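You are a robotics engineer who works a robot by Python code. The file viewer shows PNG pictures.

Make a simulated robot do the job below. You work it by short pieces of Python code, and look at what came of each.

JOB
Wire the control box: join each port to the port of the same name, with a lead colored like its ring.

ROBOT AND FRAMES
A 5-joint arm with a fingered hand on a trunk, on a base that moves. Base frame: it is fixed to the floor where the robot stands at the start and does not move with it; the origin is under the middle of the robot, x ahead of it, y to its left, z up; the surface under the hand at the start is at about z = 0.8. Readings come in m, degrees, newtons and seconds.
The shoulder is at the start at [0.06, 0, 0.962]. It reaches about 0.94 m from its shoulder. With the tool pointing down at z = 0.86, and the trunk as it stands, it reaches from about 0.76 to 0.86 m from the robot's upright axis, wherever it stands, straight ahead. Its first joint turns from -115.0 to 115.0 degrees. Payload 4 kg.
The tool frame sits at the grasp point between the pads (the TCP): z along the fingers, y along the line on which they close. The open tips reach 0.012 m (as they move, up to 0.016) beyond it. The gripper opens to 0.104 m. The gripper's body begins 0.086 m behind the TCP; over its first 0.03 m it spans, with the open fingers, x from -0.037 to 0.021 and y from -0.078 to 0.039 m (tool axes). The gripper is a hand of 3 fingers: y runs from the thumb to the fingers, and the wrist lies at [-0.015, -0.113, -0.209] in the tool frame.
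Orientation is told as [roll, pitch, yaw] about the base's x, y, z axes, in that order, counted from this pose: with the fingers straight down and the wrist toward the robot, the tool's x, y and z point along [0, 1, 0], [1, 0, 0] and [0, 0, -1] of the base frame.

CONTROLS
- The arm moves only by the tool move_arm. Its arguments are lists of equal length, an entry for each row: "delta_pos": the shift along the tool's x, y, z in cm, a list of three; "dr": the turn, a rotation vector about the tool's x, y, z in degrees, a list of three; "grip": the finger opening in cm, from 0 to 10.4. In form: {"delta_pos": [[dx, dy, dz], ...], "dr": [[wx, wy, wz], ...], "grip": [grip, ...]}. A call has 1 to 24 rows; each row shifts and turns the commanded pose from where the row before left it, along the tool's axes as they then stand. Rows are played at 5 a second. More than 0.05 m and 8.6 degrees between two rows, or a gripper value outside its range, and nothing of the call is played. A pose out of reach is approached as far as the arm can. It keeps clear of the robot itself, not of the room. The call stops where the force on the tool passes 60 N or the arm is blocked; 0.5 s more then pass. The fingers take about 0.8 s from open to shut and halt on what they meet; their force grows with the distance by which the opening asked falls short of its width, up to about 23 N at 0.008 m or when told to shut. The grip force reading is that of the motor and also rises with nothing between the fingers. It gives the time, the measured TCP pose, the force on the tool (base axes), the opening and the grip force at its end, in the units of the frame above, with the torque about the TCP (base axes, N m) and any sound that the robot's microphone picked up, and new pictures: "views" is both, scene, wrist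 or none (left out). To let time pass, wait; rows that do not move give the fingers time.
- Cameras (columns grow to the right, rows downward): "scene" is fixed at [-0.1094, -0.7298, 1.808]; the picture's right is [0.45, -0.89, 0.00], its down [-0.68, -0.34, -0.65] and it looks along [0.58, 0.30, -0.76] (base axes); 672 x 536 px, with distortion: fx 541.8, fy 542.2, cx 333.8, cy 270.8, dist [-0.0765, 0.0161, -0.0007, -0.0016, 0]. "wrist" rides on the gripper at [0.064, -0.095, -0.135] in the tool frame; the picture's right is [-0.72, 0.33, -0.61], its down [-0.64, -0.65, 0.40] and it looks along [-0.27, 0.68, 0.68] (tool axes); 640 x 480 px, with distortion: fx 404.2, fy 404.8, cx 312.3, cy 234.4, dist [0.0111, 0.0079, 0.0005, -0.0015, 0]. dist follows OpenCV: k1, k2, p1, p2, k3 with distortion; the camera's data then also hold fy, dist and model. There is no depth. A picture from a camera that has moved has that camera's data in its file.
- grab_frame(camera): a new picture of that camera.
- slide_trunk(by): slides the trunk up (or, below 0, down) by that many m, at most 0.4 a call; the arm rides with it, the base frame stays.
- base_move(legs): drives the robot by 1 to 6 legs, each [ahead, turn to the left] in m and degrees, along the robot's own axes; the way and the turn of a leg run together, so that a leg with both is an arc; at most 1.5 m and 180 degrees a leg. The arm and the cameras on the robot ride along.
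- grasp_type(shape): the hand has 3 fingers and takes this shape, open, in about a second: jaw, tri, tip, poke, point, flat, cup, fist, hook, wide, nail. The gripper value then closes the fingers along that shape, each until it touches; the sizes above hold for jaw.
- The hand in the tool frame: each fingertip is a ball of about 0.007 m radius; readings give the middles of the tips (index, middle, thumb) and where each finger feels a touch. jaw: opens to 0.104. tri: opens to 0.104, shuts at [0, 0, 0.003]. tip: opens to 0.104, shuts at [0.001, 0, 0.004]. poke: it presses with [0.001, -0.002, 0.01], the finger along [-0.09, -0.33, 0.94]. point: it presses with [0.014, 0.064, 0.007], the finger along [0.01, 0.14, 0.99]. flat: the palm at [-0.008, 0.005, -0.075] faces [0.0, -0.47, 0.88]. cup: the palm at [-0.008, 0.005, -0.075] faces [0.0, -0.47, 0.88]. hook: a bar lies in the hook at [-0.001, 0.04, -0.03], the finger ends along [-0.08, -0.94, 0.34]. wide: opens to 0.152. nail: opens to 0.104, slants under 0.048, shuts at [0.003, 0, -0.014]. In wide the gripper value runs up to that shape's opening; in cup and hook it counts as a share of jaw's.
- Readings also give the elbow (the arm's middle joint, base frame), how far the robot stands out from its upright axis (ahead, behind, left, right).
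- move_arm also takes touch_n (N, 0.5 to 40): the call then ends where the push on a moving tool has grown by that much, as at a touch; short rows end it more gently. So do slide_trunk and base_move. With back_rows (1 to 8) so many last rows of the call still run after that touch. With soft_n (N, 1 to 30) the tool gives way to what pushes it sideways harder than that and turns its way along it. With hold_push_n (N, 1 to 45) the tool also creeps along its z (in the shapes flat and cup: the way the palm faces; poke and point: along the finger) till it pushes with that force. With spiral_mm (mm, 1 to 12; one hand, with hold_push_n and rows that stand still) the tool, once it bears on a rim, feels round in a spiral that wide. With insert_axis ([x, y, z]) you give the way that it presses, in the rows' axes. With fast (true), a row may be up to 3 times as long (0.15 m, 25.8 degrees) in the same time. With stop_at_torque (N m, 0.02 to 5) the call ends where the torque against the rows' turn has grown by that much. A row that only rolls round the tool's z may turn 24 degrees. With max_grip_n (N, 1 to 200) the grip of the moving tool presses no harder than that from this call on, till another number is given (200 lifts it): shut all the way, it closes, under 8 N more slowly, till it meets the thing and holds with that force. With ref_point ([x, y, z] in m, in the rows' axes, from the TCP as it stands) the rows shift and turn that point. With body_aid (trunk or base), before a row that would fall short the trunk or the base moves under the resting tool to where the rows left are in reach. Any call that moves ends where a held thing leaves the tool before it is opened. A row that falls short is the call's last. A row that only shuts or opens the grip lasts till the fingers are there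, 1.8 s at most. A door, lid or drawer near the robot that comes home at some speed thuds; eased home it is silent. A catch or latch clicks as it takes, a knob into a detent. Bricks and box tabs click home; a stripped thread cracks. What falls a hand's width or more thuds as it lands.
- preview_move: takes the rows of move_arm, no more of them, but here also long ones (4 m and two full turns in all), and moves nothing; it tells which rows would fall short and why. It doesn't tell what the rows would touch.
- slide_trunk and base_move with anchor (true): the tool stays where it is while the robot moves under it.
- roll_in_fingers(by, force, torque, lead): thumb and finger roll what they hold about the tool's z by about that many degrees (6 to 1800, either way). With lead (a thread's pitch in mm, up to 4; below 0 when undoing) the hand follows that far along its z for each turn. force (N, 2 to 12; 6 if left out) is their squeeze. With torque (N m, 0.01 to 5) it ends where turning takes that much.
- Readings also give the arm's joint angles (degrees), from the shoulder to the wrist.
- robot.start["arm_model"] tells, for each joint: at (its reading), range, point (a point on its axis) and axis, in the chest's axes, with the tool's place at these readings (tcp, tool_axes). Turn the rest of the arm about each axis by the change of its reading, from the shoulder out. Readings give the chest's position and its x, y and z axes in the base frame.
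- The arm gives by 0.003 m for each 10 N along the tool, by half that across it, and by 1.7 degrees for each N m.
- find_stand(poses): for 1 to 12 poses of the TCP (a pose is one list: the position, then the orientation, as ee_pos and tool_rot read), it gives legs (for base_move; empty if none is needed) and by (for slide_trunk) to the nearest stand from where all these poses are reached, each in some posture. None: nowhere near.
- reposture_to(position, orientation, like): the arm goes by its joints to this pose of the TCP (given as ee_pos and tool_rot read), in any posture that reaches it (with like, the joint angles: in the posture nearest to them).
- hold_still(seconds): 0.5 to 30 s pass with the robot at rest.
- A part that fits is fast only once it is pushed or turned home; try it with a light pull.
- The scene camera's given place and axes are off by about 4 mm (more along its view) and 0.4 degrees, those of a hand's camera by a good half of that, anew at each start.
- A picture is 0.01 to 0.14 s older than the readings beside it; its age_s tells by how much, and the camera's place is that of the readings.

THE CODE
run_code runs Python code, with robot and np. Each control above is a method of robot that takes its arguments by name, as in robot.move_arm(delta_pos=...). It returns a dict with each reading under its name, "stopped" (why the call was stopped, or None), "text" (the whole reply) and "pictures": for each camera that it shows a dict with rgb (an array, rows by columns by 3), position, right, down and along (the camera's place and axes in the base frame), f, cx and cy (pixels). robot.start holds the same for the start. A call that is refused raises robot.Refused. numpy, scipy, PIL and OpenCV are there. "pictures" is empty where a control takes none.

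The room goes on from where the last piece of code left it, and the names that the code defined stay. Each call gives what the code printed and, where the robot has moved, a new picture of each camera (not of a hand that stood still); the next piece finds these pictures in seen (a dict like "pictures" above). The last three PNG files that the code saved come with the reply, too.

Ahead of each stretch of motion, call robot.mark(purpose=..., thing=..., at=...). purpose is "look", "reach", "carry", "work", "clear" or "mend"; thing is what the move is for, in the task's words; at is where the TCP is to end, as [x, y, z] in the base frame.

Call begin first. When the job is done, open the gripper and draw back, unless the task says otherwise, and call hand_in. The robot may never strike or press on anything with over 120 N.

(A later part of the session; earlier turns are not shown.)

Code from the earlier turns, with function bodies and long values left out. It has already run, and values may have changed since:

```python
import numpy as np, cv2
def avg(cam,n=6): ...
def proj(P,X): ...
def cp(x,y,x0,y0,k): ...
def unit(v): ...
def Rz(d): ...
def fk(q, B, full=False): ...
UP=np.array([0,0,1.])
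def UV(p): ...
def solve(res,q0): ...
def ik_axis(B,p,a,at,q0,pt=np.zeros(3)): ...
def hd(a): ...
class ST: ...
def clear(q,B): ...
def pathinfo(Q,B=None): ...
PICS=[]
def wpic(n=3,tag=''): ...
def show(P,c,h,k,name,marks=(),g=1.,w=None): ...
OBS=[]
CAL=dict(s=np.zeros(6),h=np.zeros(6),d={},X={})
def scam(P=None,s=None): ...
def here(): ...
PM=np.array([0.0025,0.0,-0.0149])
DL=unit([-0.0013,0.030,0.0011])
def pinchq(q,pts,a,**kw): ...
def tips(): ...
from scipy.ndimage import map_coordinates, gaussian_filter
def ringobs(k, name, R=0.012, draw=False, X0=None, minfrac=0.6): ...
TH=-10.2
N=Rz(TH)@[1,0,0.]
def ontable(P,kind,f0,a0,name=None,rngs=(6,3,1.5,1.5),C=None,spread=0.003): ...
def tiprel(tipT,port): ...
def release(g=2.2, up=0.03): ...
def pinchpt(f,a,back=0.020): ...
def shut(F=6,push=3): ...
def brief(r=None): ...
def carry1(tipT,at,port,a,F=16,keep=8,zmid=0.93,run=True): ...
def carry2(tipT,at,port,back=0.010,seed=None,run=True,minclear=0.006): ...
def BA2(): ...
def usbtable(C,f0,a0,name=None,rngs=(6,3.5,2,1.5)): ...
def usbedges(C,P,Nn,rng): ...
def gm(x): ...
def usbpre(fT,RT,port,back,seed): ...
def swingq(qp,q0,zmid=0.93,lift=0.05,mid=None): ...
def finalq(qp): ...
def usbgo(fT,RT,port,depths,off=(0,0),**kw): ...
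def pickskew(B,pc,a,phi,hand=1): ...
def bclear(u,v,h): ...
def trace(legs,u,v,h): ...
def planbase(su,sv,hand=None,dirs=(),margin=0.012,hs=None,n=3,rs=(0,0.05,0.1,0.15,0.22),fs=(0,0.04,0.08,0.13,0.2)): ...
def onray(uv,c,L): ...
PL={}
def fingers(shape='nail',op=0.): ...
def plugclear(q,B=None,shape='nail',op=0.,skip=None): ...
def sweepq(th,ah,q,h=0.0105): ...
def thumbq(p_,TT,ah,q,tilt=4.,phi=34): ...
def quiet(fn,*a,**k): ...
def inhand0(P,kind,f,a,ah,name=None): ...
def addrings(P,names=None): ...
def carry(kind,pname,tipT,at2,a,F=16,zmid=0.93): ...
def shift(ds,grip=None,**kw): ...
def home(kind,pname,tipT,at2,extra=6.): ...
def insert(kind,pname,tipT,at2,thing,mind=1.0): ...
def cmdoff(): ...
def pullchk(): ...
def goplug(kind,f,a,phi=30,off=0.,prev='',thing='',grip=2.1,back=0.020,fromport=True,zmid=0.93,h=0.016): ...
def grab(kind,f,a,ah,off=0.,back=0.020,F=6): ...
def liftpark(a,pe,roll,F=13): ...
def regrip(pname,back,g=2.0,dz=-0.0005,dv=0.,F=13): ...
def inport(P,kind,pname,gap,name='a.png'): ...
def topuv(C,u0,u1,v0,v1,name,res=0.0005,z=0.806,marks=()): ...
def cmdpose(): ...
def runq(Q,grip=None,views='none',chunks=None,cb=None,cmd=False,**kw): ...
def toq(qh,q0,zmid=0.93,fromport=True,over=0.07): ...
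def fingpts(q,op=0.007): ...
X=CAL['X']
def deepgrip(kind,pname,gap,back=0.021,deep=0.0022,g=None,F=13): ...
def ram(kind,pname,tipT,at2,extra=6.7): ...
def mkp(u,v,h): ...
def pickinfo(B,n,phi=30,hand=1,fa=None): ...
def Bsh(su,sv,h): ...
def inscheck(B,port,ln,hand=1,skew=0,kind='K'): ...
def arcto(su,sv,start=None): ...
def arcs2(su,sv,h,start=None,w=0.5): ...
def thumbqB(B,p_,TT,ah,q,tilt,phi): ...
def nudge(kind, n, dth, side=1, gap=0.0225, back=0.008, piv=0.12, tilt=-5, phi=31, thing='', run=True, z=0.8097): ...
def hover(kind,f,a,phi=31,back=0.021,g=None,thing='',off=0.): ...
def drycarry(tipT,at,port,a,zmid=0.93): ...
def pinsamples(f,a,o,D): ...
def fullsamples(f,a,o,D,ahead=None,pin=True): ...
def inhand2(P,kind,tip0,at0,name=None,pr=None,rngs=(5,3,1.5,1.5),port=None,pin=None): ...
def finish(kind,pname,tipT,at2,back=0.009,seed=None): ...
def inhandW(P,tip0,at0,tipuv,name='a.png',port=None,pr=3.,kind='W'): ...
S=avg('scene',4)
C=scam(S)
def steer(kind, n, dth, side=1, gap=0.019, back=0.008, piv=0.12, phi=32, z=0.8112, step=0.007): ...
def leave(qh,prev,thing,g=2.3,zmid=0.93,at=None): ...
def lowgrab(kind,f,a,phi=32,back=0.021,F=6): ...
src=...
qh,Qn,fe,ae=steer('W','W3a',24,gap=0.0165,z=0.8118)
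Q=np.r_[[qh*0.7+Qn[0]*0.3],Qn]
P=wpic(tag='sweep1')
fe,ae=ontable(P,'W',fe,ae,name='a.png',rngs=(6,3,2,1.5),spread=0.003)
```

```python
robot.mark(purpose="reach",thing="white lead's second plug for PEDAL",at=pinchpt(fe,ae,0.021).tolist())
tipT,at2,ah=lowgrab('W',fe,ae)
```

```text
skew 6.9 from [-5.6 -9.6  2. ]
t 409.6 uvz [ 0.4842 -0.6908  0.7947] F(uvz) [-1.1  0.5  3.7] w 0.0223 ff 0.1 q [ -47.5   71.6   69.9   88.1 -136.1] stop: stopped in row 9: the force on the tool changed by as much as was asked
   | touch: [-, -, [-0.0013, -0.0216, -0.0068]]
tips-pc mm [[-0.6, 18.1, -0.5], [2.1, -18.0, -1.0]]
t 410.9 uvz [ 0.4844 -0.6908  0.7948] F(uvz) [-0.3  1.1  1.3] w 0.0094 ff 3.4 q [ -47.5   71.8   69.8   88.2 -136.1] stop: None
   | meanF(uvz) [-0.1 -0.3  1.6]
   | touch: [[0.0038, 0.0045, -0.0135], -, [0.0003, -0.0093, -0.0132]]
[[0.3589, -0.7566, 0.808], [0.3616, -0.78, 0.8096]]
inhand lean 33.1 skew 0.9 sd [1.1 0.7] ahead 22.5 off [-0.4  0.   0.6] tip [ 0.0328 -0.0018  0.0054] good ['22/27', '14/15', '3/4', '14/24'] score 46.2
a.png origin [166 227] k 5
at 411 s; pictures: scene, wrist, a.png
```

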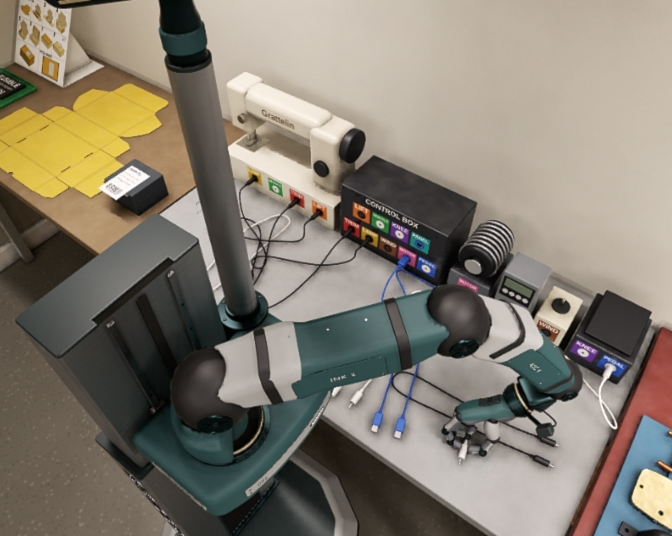

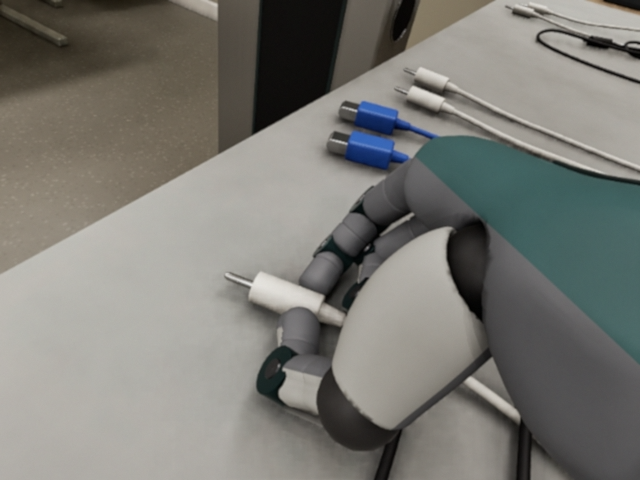

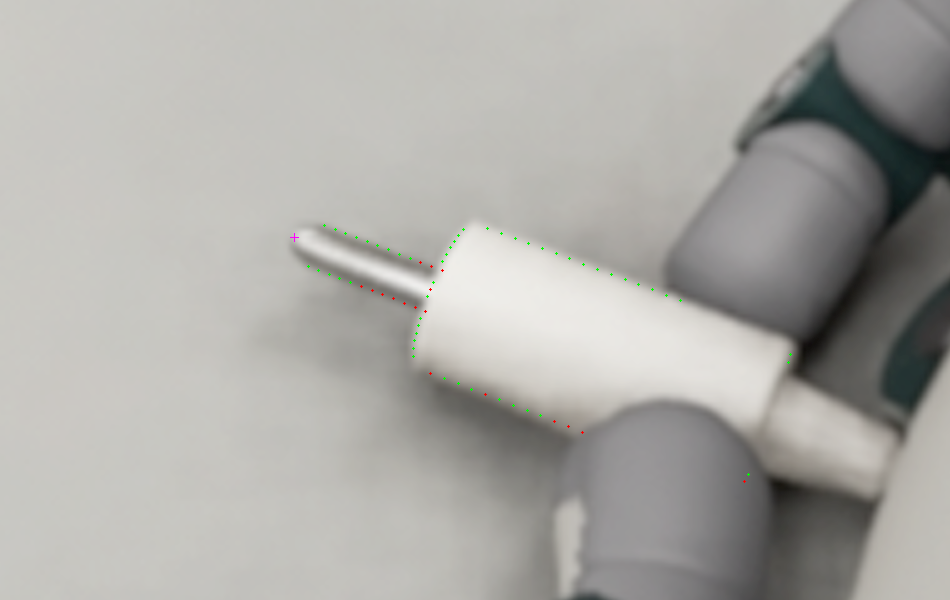

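```python
def carry(kind,pname,tipT,at2,a,F=13,zmid=0.93,back=0.009):
    port=CAL['X'][pname]
    Qrest=carry1(tipT,at2,port,a,F=F,zmid=zmid)
    P=wpic(5,tag='carry'); tipT,at2=inhand2(P,kind,tipT,at2,name='b.png',rngs=(4,2.5,1.5,1.2)); addrings(P)
    if ST.r['stopped'] or ST.score<(18 if kind=='K' else 26): print('CARRY NOT FINISHED'); return tipT,at2
    ST.mid=(tipT,at2); return finish(kind,pname,tipT,at2,back=back,seed=Qrest[-1])
if drycarry(tipT,at2,X['bPEDAL'],ah)>0.012:
    robot.mark(purpose="carry",thing="white lead's second plug to the control box's PEDAL port",at=(X['bPEDAL']-N*0.03).tolist())
    tipT,at2=carry('W','bPEDAL',tipT,at2,ah)
```

```text
pre [-85.  46. 112.  -5. 106.] err 0.0 0.0 clear at home (np.float64(0.021660264631439236), 6) y [ 0.02 -0.77 -0.64]
rows 31 min clear 0.022 part 6 row 30 qmin [ -85.   31.   74.   -6. -136.] qmax [-48.  66. 123.  91. 106.]
pre [-85.  46. 112.  -5. 106.] err 0.0 0.0 clear at home (np.float64(0.021660264631439236), 6) y [ 0.02 -0.77 -0.64]
rows 31 min clear 0.022 part 6 row 30 qmin [ -85.   31.   74.   -6. -136.] qmax [-48.  66. 123.  91. 106.]
t 416.6 uvz [ 0.6164 -0.5087  0.9065] F(uvz) [ 0.6  0.1 -1.1] w 0.0054 ff 6.0 q [-69.3  33.2 110.5  36.3  26.8] stop: None
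   | touch: [[0.0019, 0.0045, -0.0107], -, [0.0018, -0.0078, -0.0129]]
inhand lean 30.0 skew -2.1 sd [2.  1.4] ahead 21.4 off [-0.7 -0.2  1.2] tip [ 0.0333 -0.003   0.0045] good ['4/26', '6/15', '2/4', '13/24'] score 19.1
b.png origin [166 228] k 5
rings []
CARRY NOT FINISHED
at 419 s; pictures: scene, wrist, b.png
```

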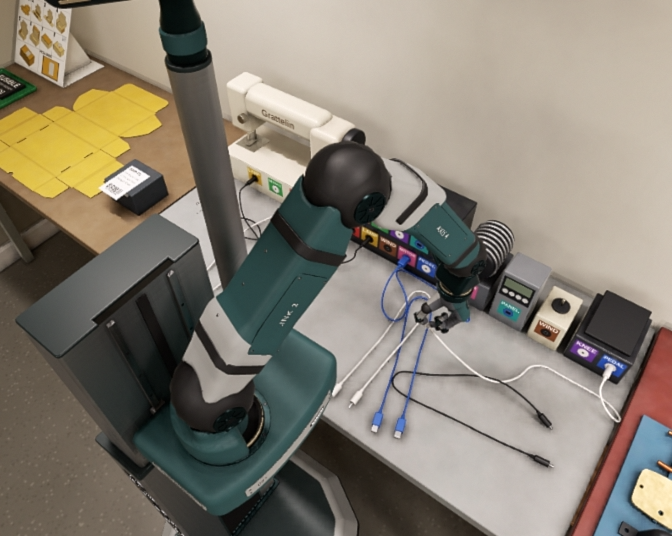

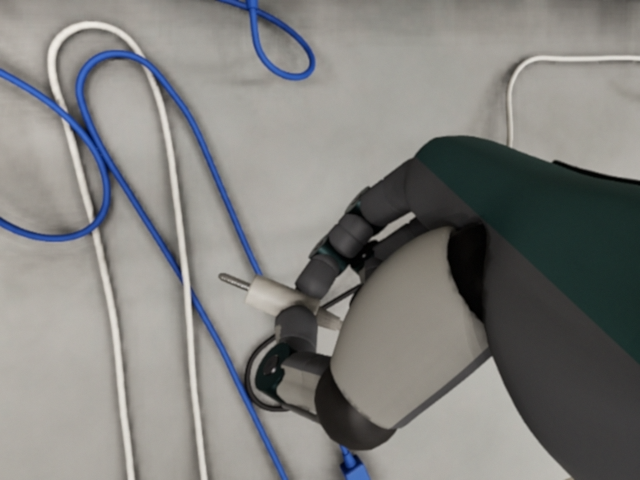

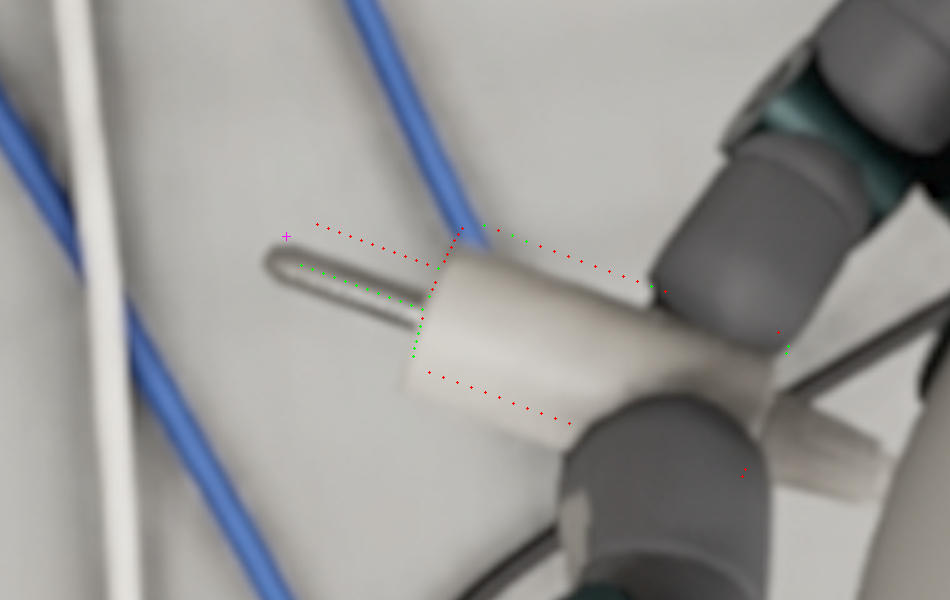

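```python
P=PICS[-1]; a0=unit([np.cos(np.radians(33)),0.01,np.sin(np.radians(33))])
for t0 in (np.array([0.0328,-0.0018,0.0095]),np.array([0.033,-0.0018,0.0110])):
    t_,a_=inhandW(P,t0,a0,cp(266,259,166,228,5),name='a.png',pr=5)
tipT,at2=inhand2(P,'W',t_,a_,name='b.png',rngs=(2,1.5,1.2)); print(ST.r['fingertips'])
```

```text
inhandW lean 30.4 skew -2.2 sd [1.2 0.9] ahead 22.2 off [-1.8 -0.9  3. ] tip [ 0.0327 -0.0039  0.0069] good ['19/29', '4/15', '2/4'] score 16.7 bias 0.50
a.png origin [174 236] k 5
inhandW lean 34.0 skew 0.0 sd [1.5 1.1] ahead 23.8 off [-2.3 -0.5  3.3] tip [ 0.0324 -0.0021  0.0101] good ['19/30', '1/15', '0/4'] score 14.6 bias 0.62
a.png origin [172 235] k 5
inhand lean 34.8 skew 0.1 sd [2.3 1.5] ahead 22.3 off [-1.4 -1.4  2. ] tip [ 0.0318 -0.0029  0.0084] good ['14/29', '4/15', '2/4', '24/24'] score 33.5
b.png origin [164 232] k 5
[[0.0041, 0.0089, -0.0133], [-0.0089, -0.0028, -0.0588], [0.0031, -0.0121, -0.0151]]
at 419 s; pictures: a.png, b.png
```

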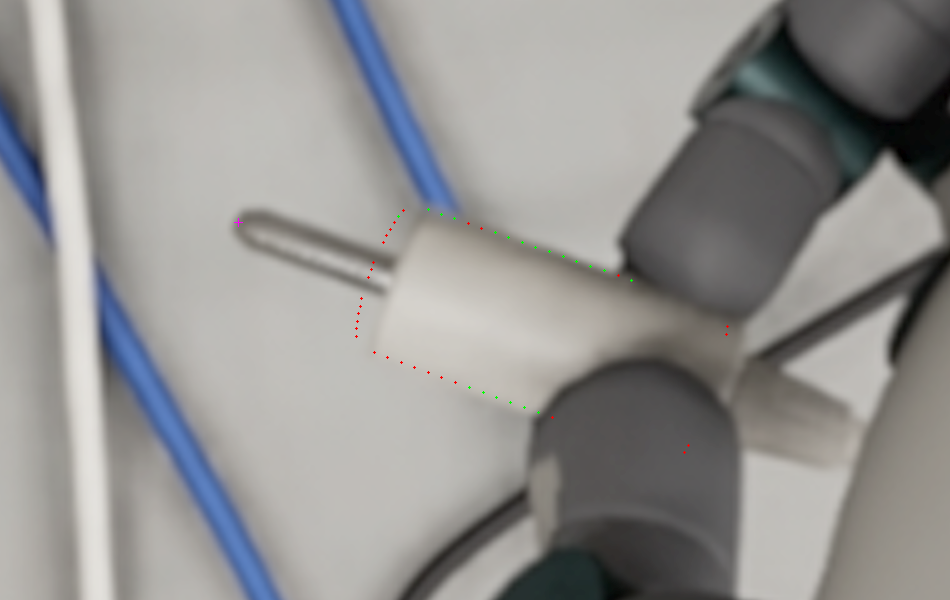

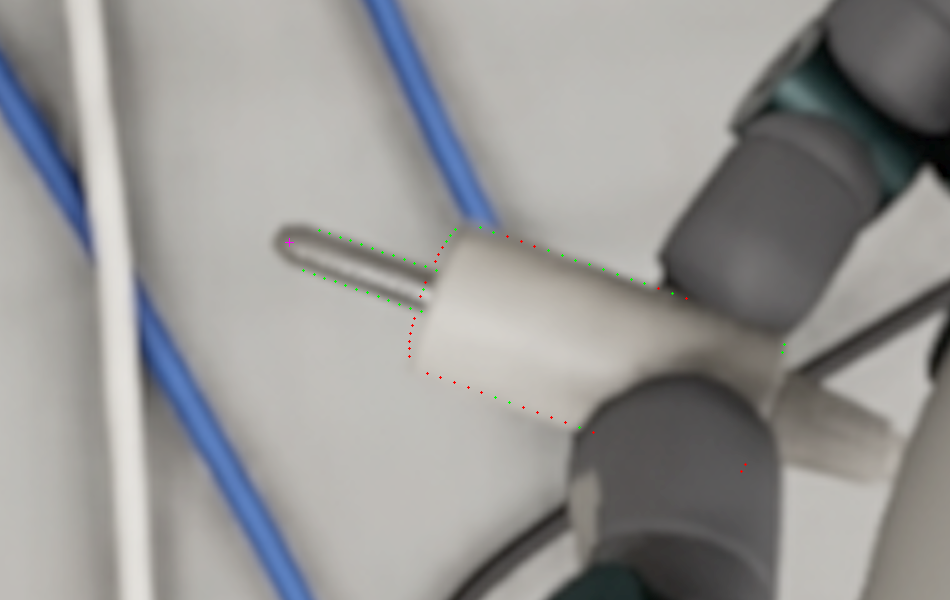

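```python
def chroma(P,k=5.):
    Q=dict(P); I=P['rgb'].astype(float); m=I.mean(2,keepdims=True); d=gaussian_filter(I-m,(.6,.6,0)); d=d-np.median(d[240:360,180:380].reshape(-1,3),0)
    Q['rgb']=np.clip(m+d*k,0,255).astype(np.uint8); return Q
P=wpic(16,tag='carry'); Pc=chroma(P,6)
best=[]
for ln,t0 in ((33,[0.032,-0.003,0.008]),(24,[0.0345,-0.006,0.003]),(16,[0.036,-0.008,-0.002])):
    a0=unit([np.cos(np.radians(ln)),-0.05,np.sin(np.radians(ln))]); t_,a_=inhandW(Pc,np.array(t0),a0,cp(266,259,166,228,5),name=None,pr=10)
    t_,a_=inhand2(Pc,'W',t_,a_,rngs=(2,1.5,1.2),pr=10); best.append((ST.score,t_,a_))
_,t_,a_=max(best,key=lambda x:x[0]); tipT,at2=inhand2(Pc,'W',t_,a_,rngs=(2,1.5,1.2),name='a.png',pr=10)
```

```text
inhandW lean 31.0 skew -6.1 sd [1.2 1. ] ahead 22.2 off [-0.5 -0.1  0.9] tip [ 0.0336 -0.0055  0.005 ] good ['2/26', '11/15', '0/4'] score 10.2 bias 0.24
inhand lean 29.3 skew -1.6 sd [2.1 1.5] ahead 22.3 off [-1.6 -0.3  2.8] tip [ 0.0334 -0.0029  0.0062] good ['3/26', '7/15', '1/4', '12/24'] score 17.6
inhandW lean 24.3 skew -4.2 sd [1.3 0.9] ahead 22.0 off [-2.8 -0.5  6.1] tip [ 0.0332 -0.0047  0.0066] good ['18/26', '11/15', '2/4'] score 19.0 bias 0.30
inhand lean 25.1 skew -4.9 sd [2.2 1.3] ahead 22.1 off [-2.4 -1.   4.9] tip [ 0.0335 -0.0057  0.0058] good ['19/26', '13/15', '2/4', '24/24'] score 38.9
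inhandW lean 24.2 skew -4.3 sd [1.3 0.9] ahead 22.0 off [-2.8 -0.5  6.2] tip [ 0.0333 -0.0047  0.0065] good ['18/25', '11/15', '2/4'] score 18.8 bias 0.31
inhand lean 25.1 skew -4.9 sd [2.2 1.3] ahead 22.1 off [-2.4 -1.   4.9] tip [ 0.0335 -0.0057  0.0058] good ['19/26', '13/15', '2/4', '24/24'] score 38.9
inhand lean 25.2 skew -4.9 sd [2.2 1.4] ahead 22.1 off [-2.4 -1.   4.9] tip [ 0.0335 -0.0056  0.0059] good ['19/26', '13/15', '2/4', '24/24'] score 38.9
a.png origin [161 234] k 5
at 423 s; pictures: a.png
```

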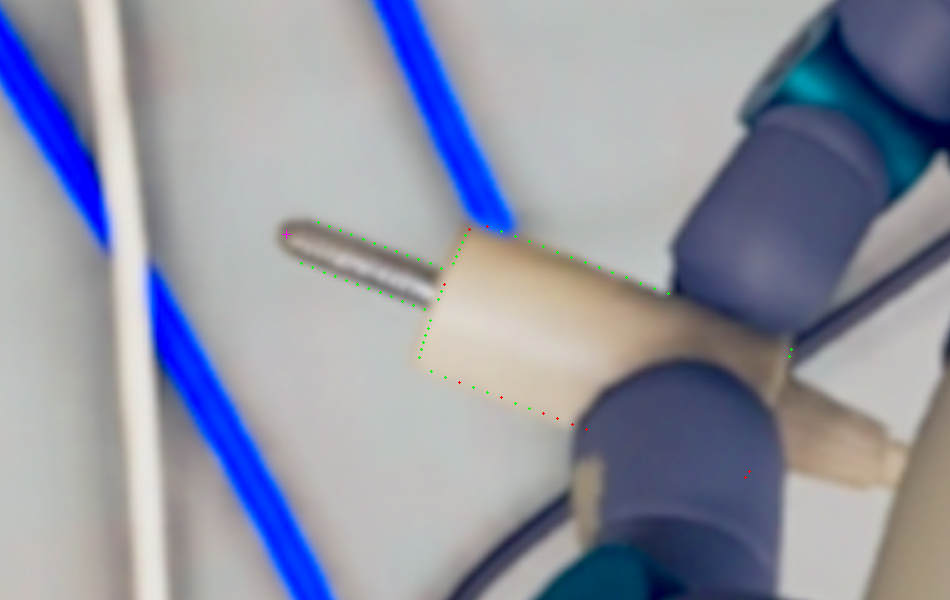

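```python
port=X['bPEDAL']
if carry2(tipT,at2,port,back=0.010,seed=[-85,46,112,-5,106]):
    P=wpic(4,tag='pre'); addrings(P); port=BA2()['bPEDAL']; Pc=chroma(P,3)
    tipT,at2=inhand2(Pc,'W',tipT,at2,name='a.png',port=port,rngs=(4,2.5,1.5,1.2),pr=7); print(ST.r['fingertips'])
```

```text
pre [-84.  46. 106.  11. 105.] err 0.0 0.0 clear at home (np.float64(0.015136898077015001), 4) y [-0.09 -0.77 -0.64]
rows 10 min clear 0.028 part 4 row 9 qmin [-84.  33. 106.  11.  32.] qmax [-70.  46. 114.  34. 105.]
t 425.0 uvz [ 0.76   -0.4066  0.8368] F(uvz) [-0.1 -0.3  0.4] w 0.0054 ff 6.3 q [-84.4  46.  105.8  11.4 104.9] stop: None
   | touch: [[-0.0003, 0.0044, -0.0082], -, [0.0012, -0.0089, -0.0078]]
rings [('bPANEL', [0.8, -2.2], 0.98), ('bPEDAL', [0.6, -2.3], 0.78)]
inhand lean 20.7 skew -5.3 sd [2.  1.3] ahead 20.3 off [-2.  -0.6  5.2] tip [ 0.0335 -0.0062  0.0034] good ['3/26', '6/15', '1/4', '0/24'] score 8.5
   tip-port [-10.6  -0.    2.5] axis off (v,z deg) [-2.6  3.8]
a.png origin [163 234] k 5
[[0.0035, 0.008, -0.0132], [-0.0089, -0.0028, -0.0588], [0.0043, -0.013, -0.0143]]
at 426 s; pictures: scene, wrist, a.png
```

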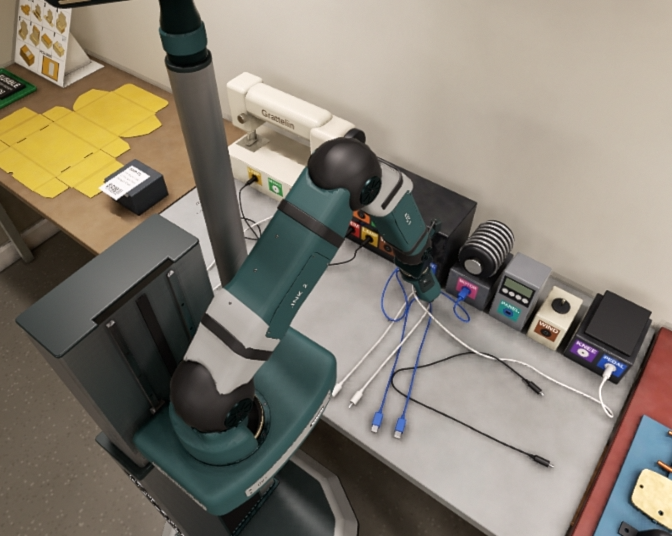

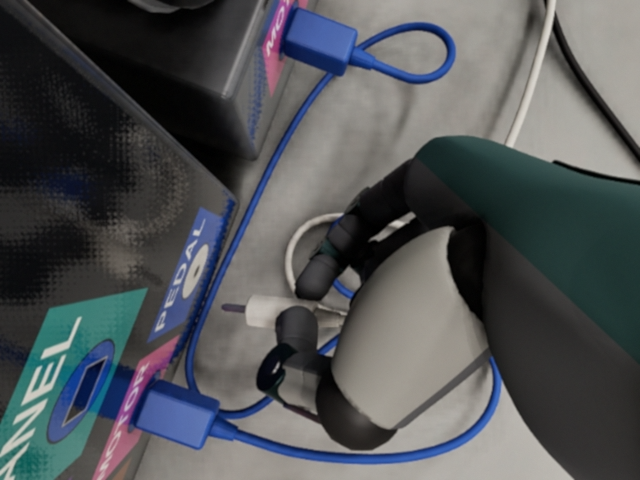

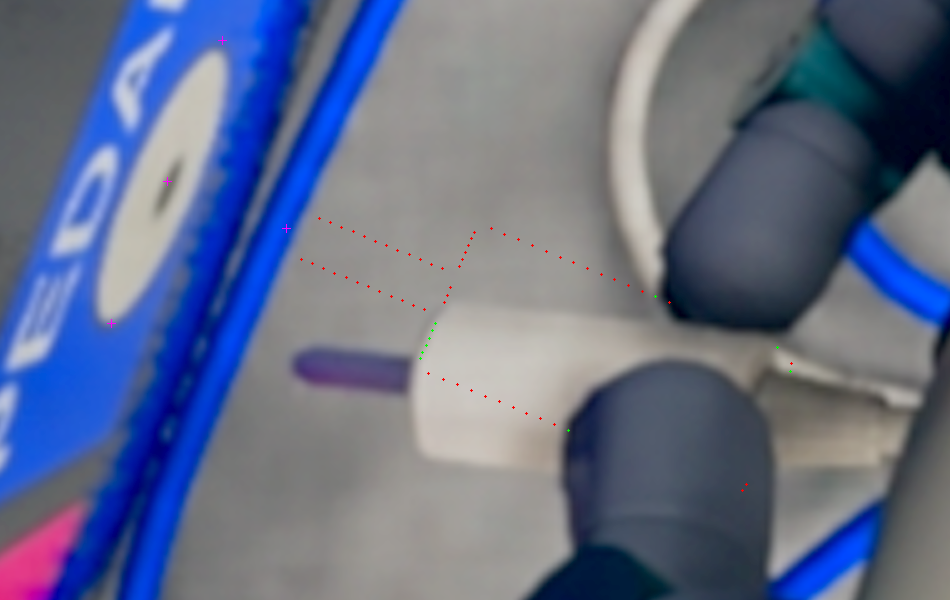

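```python
best=[]
for ln in (48,56,64):
    a0=unit([np.cos(np.radians(ln)),-0.03,np.sin(np.radians(ln))]); t0=np.array([0.0015,-0.003,-0.010])+a0*0.034
    t_,a_=inhandW(Pc,t0,a0,cp(292,365,163,234,5),name=None,pr=10)
    t_,a_=inhand2(Pc,'W',t_,a_,rngs=(2,1.5,1.2),pr=10); best.append((ST.score,t_,a_))
_,t_,a_=max(best,key=lambda x:x[0]); tipT,at2=inhand2(Pc,'W',t_,a_,rngs=(2,1.5,1.2),name='a.png',pr=10,port=port)
qp,e=ik_axis(ST.B,port-N*0.008,N,at2,ST.q,tipT); qi,e2=ik_axis(ST.B,port+N*0.016,N,at2,qp,tipT); print(qp.round(),e,e2,clear(qi,ST.B),plugclear(qi),UV(fk(qi,ST.B)[1][:,1]).round(2),UV(fk(qi,ST.B)[1][:,2]).round(2))
```

```text
inhandW lean 47.0 skew -6.6 sd [1.1 0.8] ahead 22.3 off [-4.2 -1.3  3.7] tip [ 0.0241 -0.008   0.0162] good ['22/26', '12/15', '1/4'] score 25.6 bias 0.48
inhand lean 44.0 skew -10.0 sd [1.9 1.3] ahead 22.5 off [-3.9 -0.9  3.8] tip [ 0.0257 -0.0097  0.0147] good ['14/27', '7/15', '1/4', '19/24'] score 31.8
inhandW lean 47.7 skew -6.3 sd [1.1 0.9] ahead 22.4 off [-4.1 -1.4  3.6] tip [ 0.0239 -0.0079  0.0163] good ['20/26', '12/15', '2/4'] score 24.2 bias 0.48
inhand lean 44.7 skew -9.5 sd [2.  1.4] ahead 22.6 off [-3.9 -0.9  3.8] tip [ 0.0254 -0.0094  0.0152] good ['14/27', '6/15', '1/4', '19/24'] score 31.7
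inhandW lean 47.3 skew -6.6 sd [1.2 0.9] ahead 22.4 off [-4.2 -1.3  3.7] tip [ 0.024  -0.008   0.0163] good ['21/27', '12/15', '2/4'] score 25.0 bias 0.45
inhand lean 44.5 skew -9.6 sd [2.  1.4] ahead 22.6 off [-3.9 -0.9  3.8] tip [ 0.0255 -0.0094  0.0151] good ['14/27', '7/15', '1/4', '19/24'] score 31.7
inhand lean 41.7 skew -11.6 sd [1.6 1.1] ahead 22.3 off [-3.8 -0.8  4. ] tip [ 0.0264 -0.0105  0.0137] good ['14/27', '7/15', '1/4', '19/24'] score 32.4
   tip-port [-12.3  11.3  -4.2] axis off (v,z deg) [15.4 -7.9]
a.png origin [160 249] k 5
[-85.  46. 111.  -1. 123.] 4.639901685624516e-13 8.720932282521354e-13 (np.float64(0.020187673721327144), 6) (np.float64(0.0082), 't1', 'face') [-0.2  -0.66 -0.73] [ 0.65  0.46 -0.6 ]
at 426 s; pictures: a.png
```

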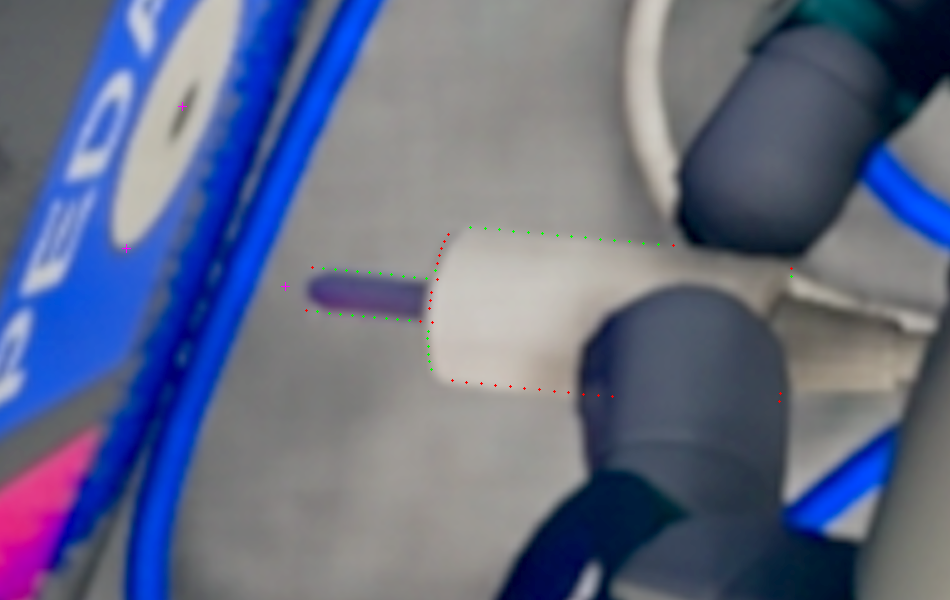

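```python
tipT=np.array([0.024,-0.008,0.0163]); at2=unit([np.cos(np.radians(47.3)),np.tan(np.radians(-6.6)),np.sin(np.radians(47.3))])
qp,e=ik_axis(ST.B,port-N*0.006,N,at2,ST.q,tipT); qi,e2=ik_axis(ST.B,port+N*0.016,N,at2,qp,tipT); print(qp.round(),e,e2,clear(qi,ST.B),plugclear(qi))
Q=np.array([ST.q+(qp-ST.q)*t for t in (0.12,0.3,0.5,0.7,0.88,1.)]); print([(UV(fk(q,ST.B)[0]+fk(q,ST.B)[1]@tipT-port)*1000).round(1).tolist() for q in Q],[plugclear(q)[0] for q in Q])
robot.mark(purpose="carry",thing="white lead's second plug to the control box's PEDAL port",at=fk(qp,ST.B)[0].tolist())
runq(Q); brief(); P=wpic(4,tag='pre'); addrings(P); port=BA2()['bPEDAL']; Pc=chroma(P,3)
t_,a_=inhand2(Pc,'W',tipT,at2,name='a.png',port=port,rngs=(3,2,1.2),pr=5)
```

```text
[-85.  47. 115. -12. 124.] 3.9386381544049357e-13 3.6858417199894917e-13 (np.float64(0.015051799921177573), 6) (np.float64(0.0114), 't1', 'face')
[[-11.8, 10.2, -8.1], [-9.3, 8.2, -7.9], [-7.3, 5.9, -6.8], [-6.1, 3.6, -4.7], [-5.8, 1.5, -2.1], [-6.0, 0.0, -0.0]] [np.float64(0.0297), np.float64(0.0291), np.float64(0.0293), np.float64(0.0304), np.float64(0.0321), np.float64(0.0334)]
t 427.2 uvz [ 0.7662 -0.41    0.8368] F(uvz) [ 0.5 -0.6 -0.5] w 0.0037 ff 5.5 q [-84.9  46.7 114.8 -12.5 123.3] stop: None
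   | touch: [[-0.0009, 0.0041, -0.0084], -, [-0.0009, -0.009, -0.0084]]
rings [('bPANEL', [1.6, -0.7], 0.72), ('bPEDAL', [0.9, -0.2], 0.85)]
inhand lean 36.8 skew -19.8 sd [1.7 1.2] ahead 22.2 off [-2.  -1.1  2. ] tip [ 0.0274 -0.0158  0.0083] good ['2/29', '13/15', '3/4', '9/24'] score 16.1
   tip-port [-9.1 -2.4 11.7] axis off (v,z deg) [ 1.5 16.3]
a.png origin [162 251] k 5
at 427 s; pictures: scene, wrist, a.png
```

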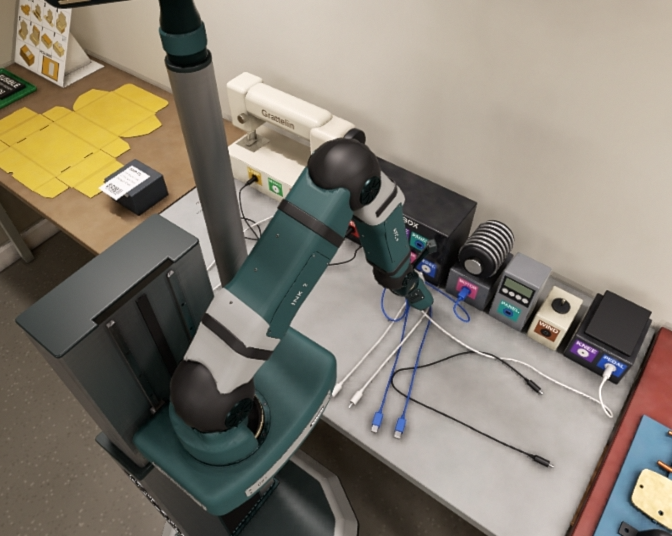

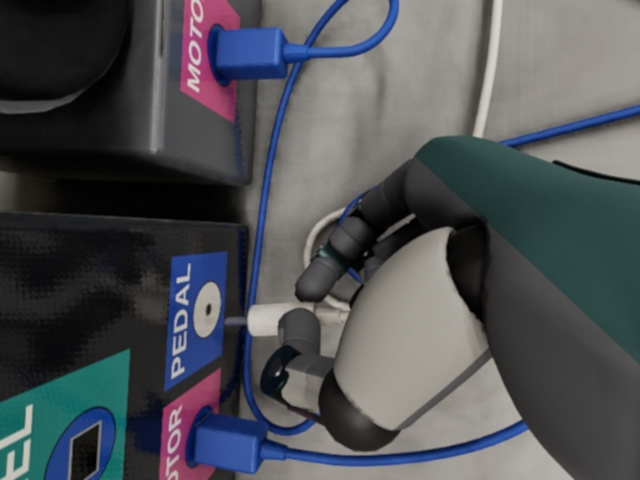

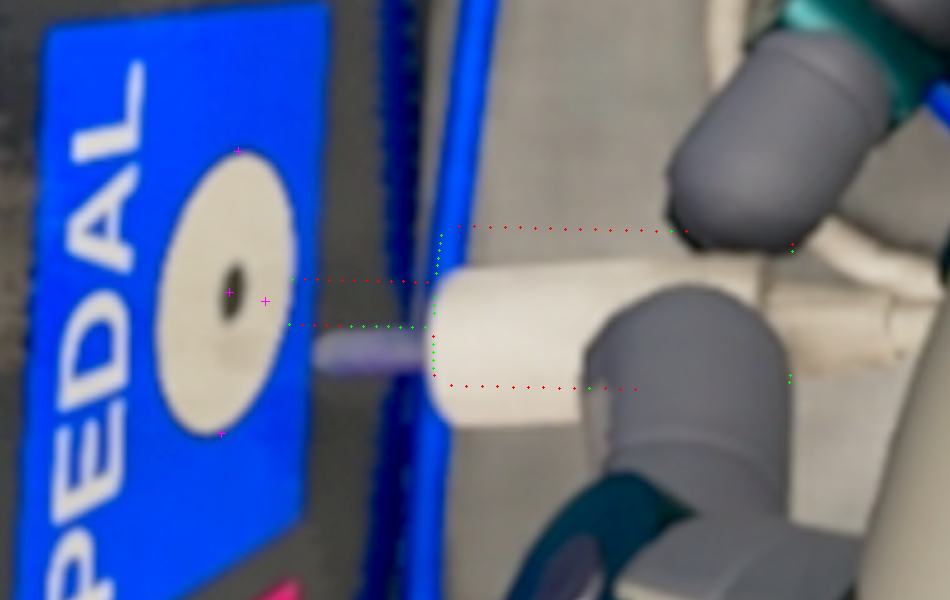

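```python
best=[]
for ln,sk in ((52,-8),(58,-8),(54,-14),(62,-3)):
    a0=unit([np.cos(np.radians(ln)),np.tan(np.radians(sk)),np.sin(np.radians(ln))]); t0=np.array([-0.002,-0.003,-0.009])+a0*0.036
    t_,a_=inhandW(Pc,t0,a0,cp(312,353,162,251,5),name=None,pr=10); t_,a_=inhandW(Pc,t_,a_,cp(312,353,162,251,5),name=None,pr=10); best.append((ST.score,t_,a_))
_,t_,a_=max(best,key=lambda x:x[0]); tipT,at2=inhandW(Pc,t_,a_,cp(312,353,162,251,5),name='a.png',pr=10,port=port); print(ST.r['fingertips'])
S=avg('scene',3); show(S,(425,280),35,10,'b.png',w=45,g=.7,marks=proj(scam(S),[port,here()[0]+here()[1]@tipT]));
```

```text
inhandW lean 54.2 skew -12.2 sd [0.9 0.7] ahead 24.3 off [-5.  -0.7  3.4] tip [ 0.019  -0.0113  0.0196] good ['24/29', '15/15', '2/4'] score 35.2 bias 0.47
inhandW lean 54.2 skew -12.2 sd [0.9 0.8] ahead 24.3 off [-5.  -0.7  3.4] tip [ 0.019  -0.0113  0.0196] good ['24/30', '15/15', '2/4'] score 35.3 bias 0.47
inhandW lean 54.3 skew -12.1 sd [0.9 0.8] ahead 24.3 off [-5.  -0.7  3.4] tip [ 0.019  -0.0112  0.0197] good ['24/30', '15/15', '2/4'] score 35.2 bias 0.47
inhandW lean 54.2 skew -12.2 sd [0.9 0.8] ahead 24.3 off [-5.  -0.7  3.4] tip [ 0.019  -0.0113  0.0196] good ['24/30', '15/15', '2/4'] score 35.3 bias 0.47
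inhandW lean 54.2 skew -12.2 sd [0.9 0.8] ahead 24.3 off [-5.  -0.7  3.4] tip [ 0.019  -0.0113  0.0196] good ['24/29', '15/15', '2/4'] score 35.3 bias 0.47
inhandW lean 54.2 skew -12.2 sd [0.9 0.8] ahead 24.3 off [-5.  -0.7  3.4] tip [ 0.019  -0.0113  0.0196] good ['24/30', '15/15', '2/4'] score 35.3 bias 0.47
inhandW lean 54.3 skew -12.1 sd [0.9 0.8] ahead 24.3 off [-5.  -0.7  3.4] tip [ 0.019  -0.0112  0.0197] good ['24/30', '15/15', '2/4'] score 35.1 bias 0.47
inhandW lean 54.2 skew -12.2 sd [0.9 0.8] ahead 24.3 off [-5.  -0.7  3.4] tip [ 0.019  -0.0113  0.0196] good ['24/30', '15/15', '2/4'] score 35.3 bias 0.47
inhandW lean 54.2 skew -12.2 sd [0.9 0.8] ahead 24.3 off [-5.  -0.7  3.4] tip [ 0.019  -0.0113  0.0196] good ['24/30', '15/15', '2/4'] score 35.3 bias 0.47
   tip-port [-7.   4.8 -1.1] axis off (v,z deg) [ 8.8 -0.3]
a.png origin [175 259] k 5
[[0.0024, 0.0088, -0.0127], [-0.0089, -0.0028, -0.0588], [0.0022, -0.0139, -0.0152]]
b.png origin 380 245 k 10
at 427 s; pictures: a.png, b.png
```

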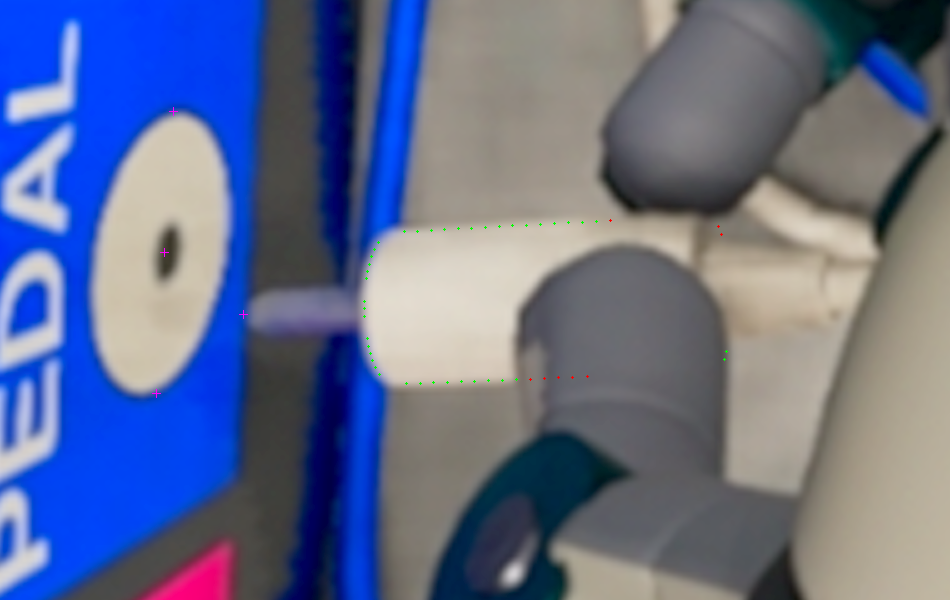

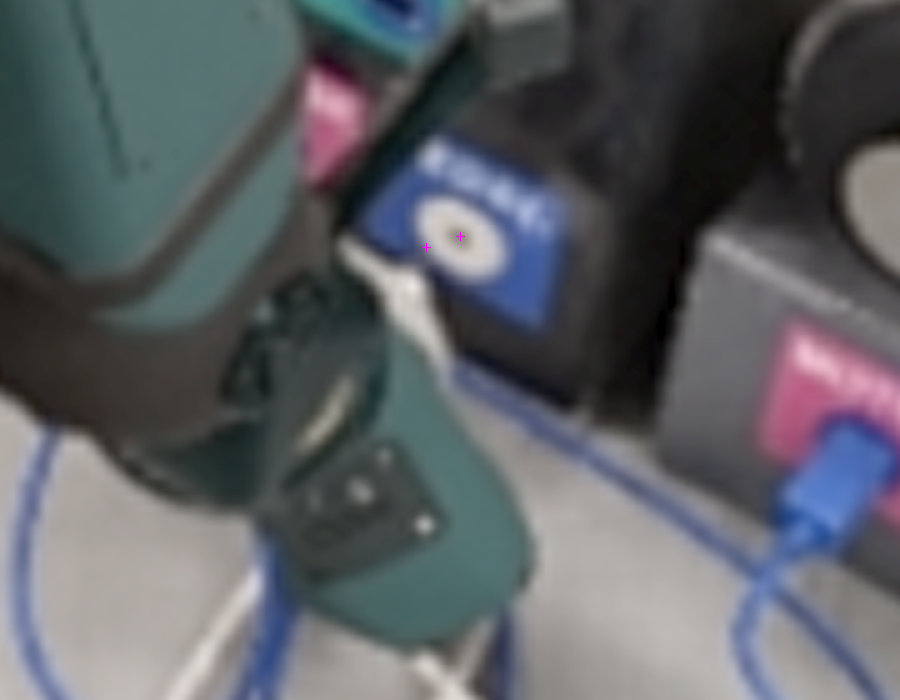

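```python
e=tiprel(tipT,port); d=np.array([-2.0,0,0.2])-e; print(d)
robot.mark(purpose="work",thing="white lead's second plug into the control box's PEDAL port",at=(port-N*0.018).tolist())
shift([d*np.array([.2,.4,.4]),d*np.array([.55,.85,.85]),d,d],touch_n=2.5)
P=wpic(4,tag='pre'); Pc=chroma(P,3); t_,a_=inhand2(Pc,'W',tipT,at2,name='a.png',port=port,rngs=(3,2,1.2),pr=4,pin=False)
```

```text
[ 5.  -4.8  1.3]
t 428.8 uvz [ 0.7734 -0.413   0.84  ] F(uvz) [ 0.2 -0.7 -0.7] w 0.0037 ff 6.1 q [-84.6  46.8 113.9 -11.6 123. ] stop: None
   | touch: [[-0.0011, 0.0035, -0.0081], -, [-0.0002, -0.0091, -0.0079]]
inhand lean 52.4 skew -13.8 sd [1.3 1.1] ahead 23.9 off [-4.9 -0.7  3.6] tip [ 0.0197 -0.0122  0.0186] good ['23/30', '15/15', '2/4'] score 35.0
   tip-port [-2.   1.4  2.7] axis off (v,z deg) [8.4 2.1]
a.png origin [176 259] k 5
at 429 s; pictures: scene, wrist, a.png
```

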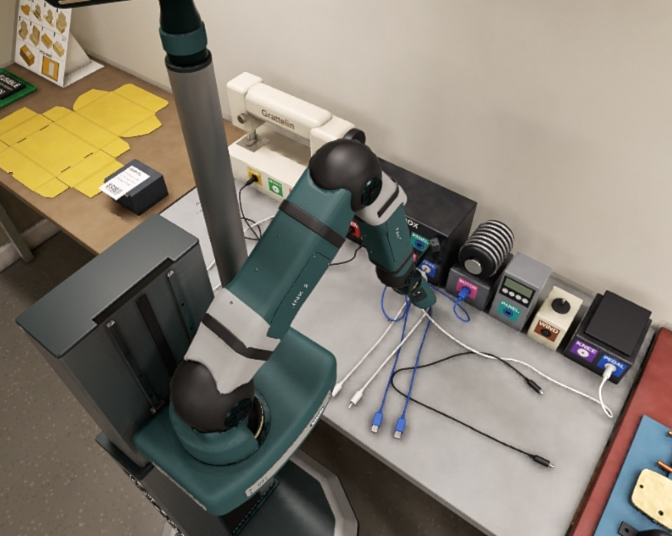

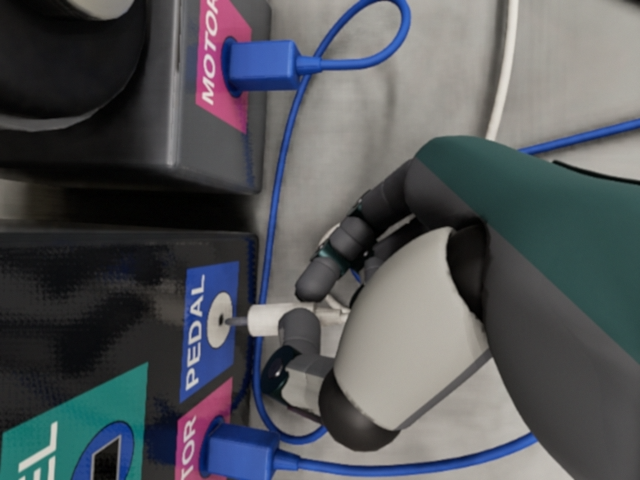

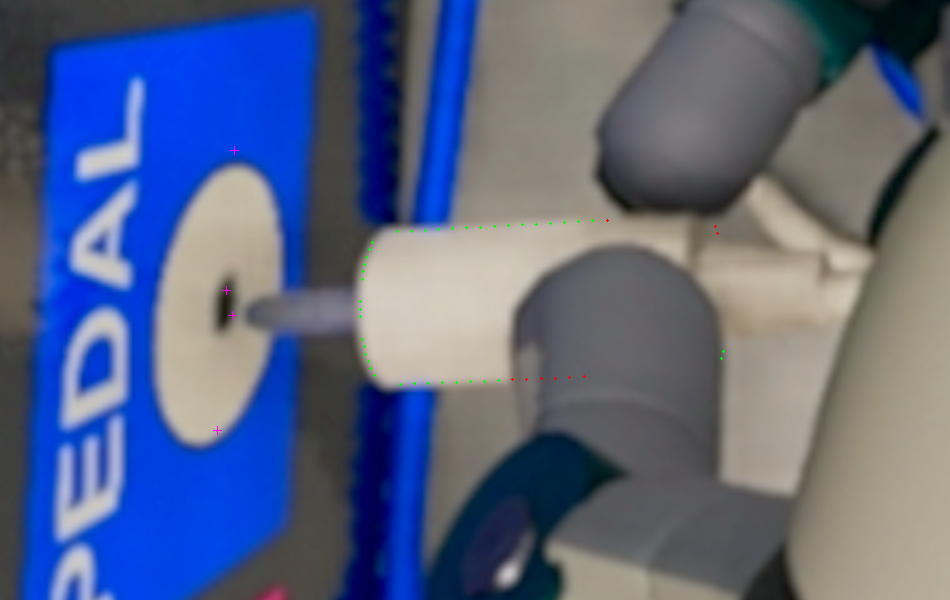

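```python
def ringfix(P,pname,rng=True):
    # shift of the face (v,z) that puts the ring where this picture shows it
    o=ringobs(P['id'],pname,minfrac=0.35); print(o)
    ob=[x for x in OBS if x[0]==P['id'] and x[1]==pname]
    return ob[0][2] if ob else None
uvh=ringfix(P,'bPEDAL'); addrings(P,['bPANEL']); port=BA2()['bPEDAL']; print(CAL['d'][P['id']])
t_,a_=inhandW(Pc,tipT,at2,cp(243,313,176,259,5),name='a.png',pr=4,port=port)
S=avg('scene',6); p,R=here(); show(S,(425,272),20,18,'b.png',w=26,g=.7,marks=proj(scam(S),[port,p+R@t_,p+R@(t_-a_*0.0137)]));
```

```text
('bPEDAL', [-0.7, 2.5], np.float64(0.85), np.float64(-0.6))
rings [('bPANEL', [-1.6, 3.8], 0.6)]
[-0.2754 -0.716  -0.2193 -0.0089 -0.0064 -0.0007]
inhandW lean 54.2 skew -12.2 sd [0.9 0.7] ahead 24.3 off [-5.1 -0.6  3.5] tip [ 0.019  -0.0112  0.0196] good ['24/30', '15/15', '2/4'] score 34.0 bias 0.58
   tip-port [-1.9  0.7  0.6] axis off (v,z deg) [ 8.6 -0.3]
a.png origin [176 259] k 5
b.png origin 399 252 k 18
at 429 s; pictures: a.png, b.png
```

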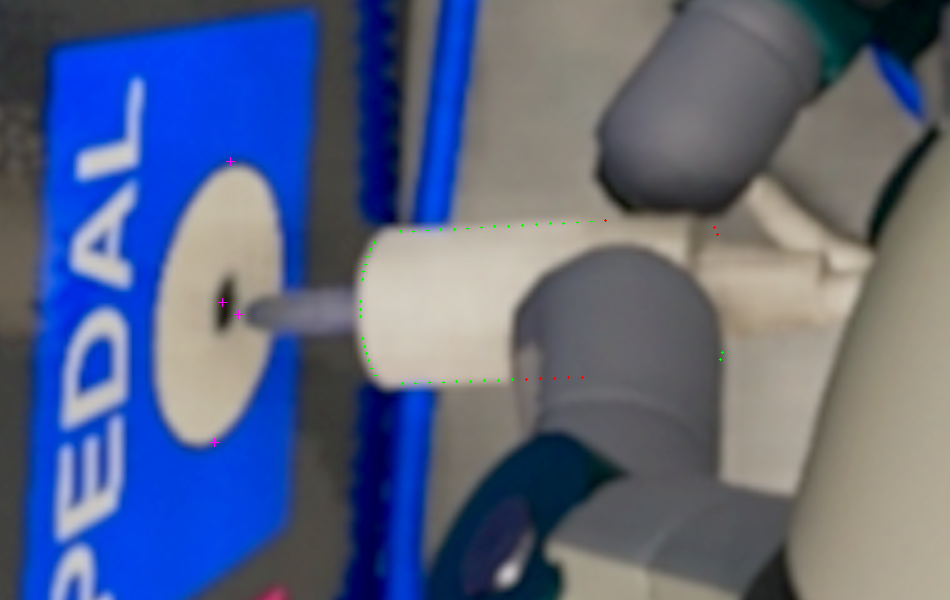

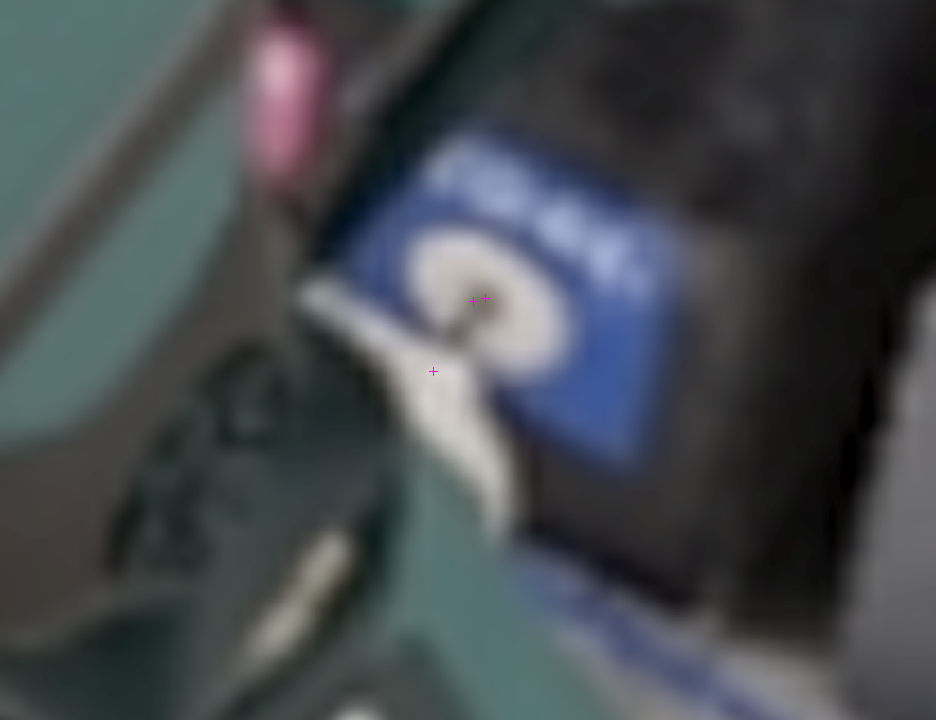

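```python
tipT,at2=t_,a_
shift([(1,-0.6,-0.3),(2.2,-0.7,-0.3),(3.4,-0.5,-0.3),(4.6,0.2,-0.2),(5.8,1.0,-0.1),(7,1.8,0),(8.2,2.6,0),(9.4,3.2,0),(10.6,3.5,0),(11.8,3.7,0)],touch_n=5)
P=wpic(4,tag='fed'); Pc=chroma(P,3); t_,a_=inhand2(Pc,'W',tipT,at2,name='a.png',port=port,rngs=(5,3,2,1.2),pr=6,pin=False)
```

```text
t 430.4 uvz [ 0.7772 -0.4141  0.8395] F(uvz) [-0.3  0.   0.4] w 0.0 ff 8.0 q [-84.7  47.3 112.9 -11.1 123.1] stop: stopped in row 6: the held thing left the tool
inhand lean 36.5 skew -23.6 sd [1.6 1.1] ahead 20.1 off [-5.4 -0.1  7.2] tip [ 0.023  -0.0162  0.0102] good ['3/31', '14/15', '2/4'] score 13.4
   tip-port [-1.2 -2.4 10.9] axis off (v,z deg) [ 3.8 19.1]
a.png origin [181 257] k 5
at 430 s; pictures: scene, wrist, a.png
```

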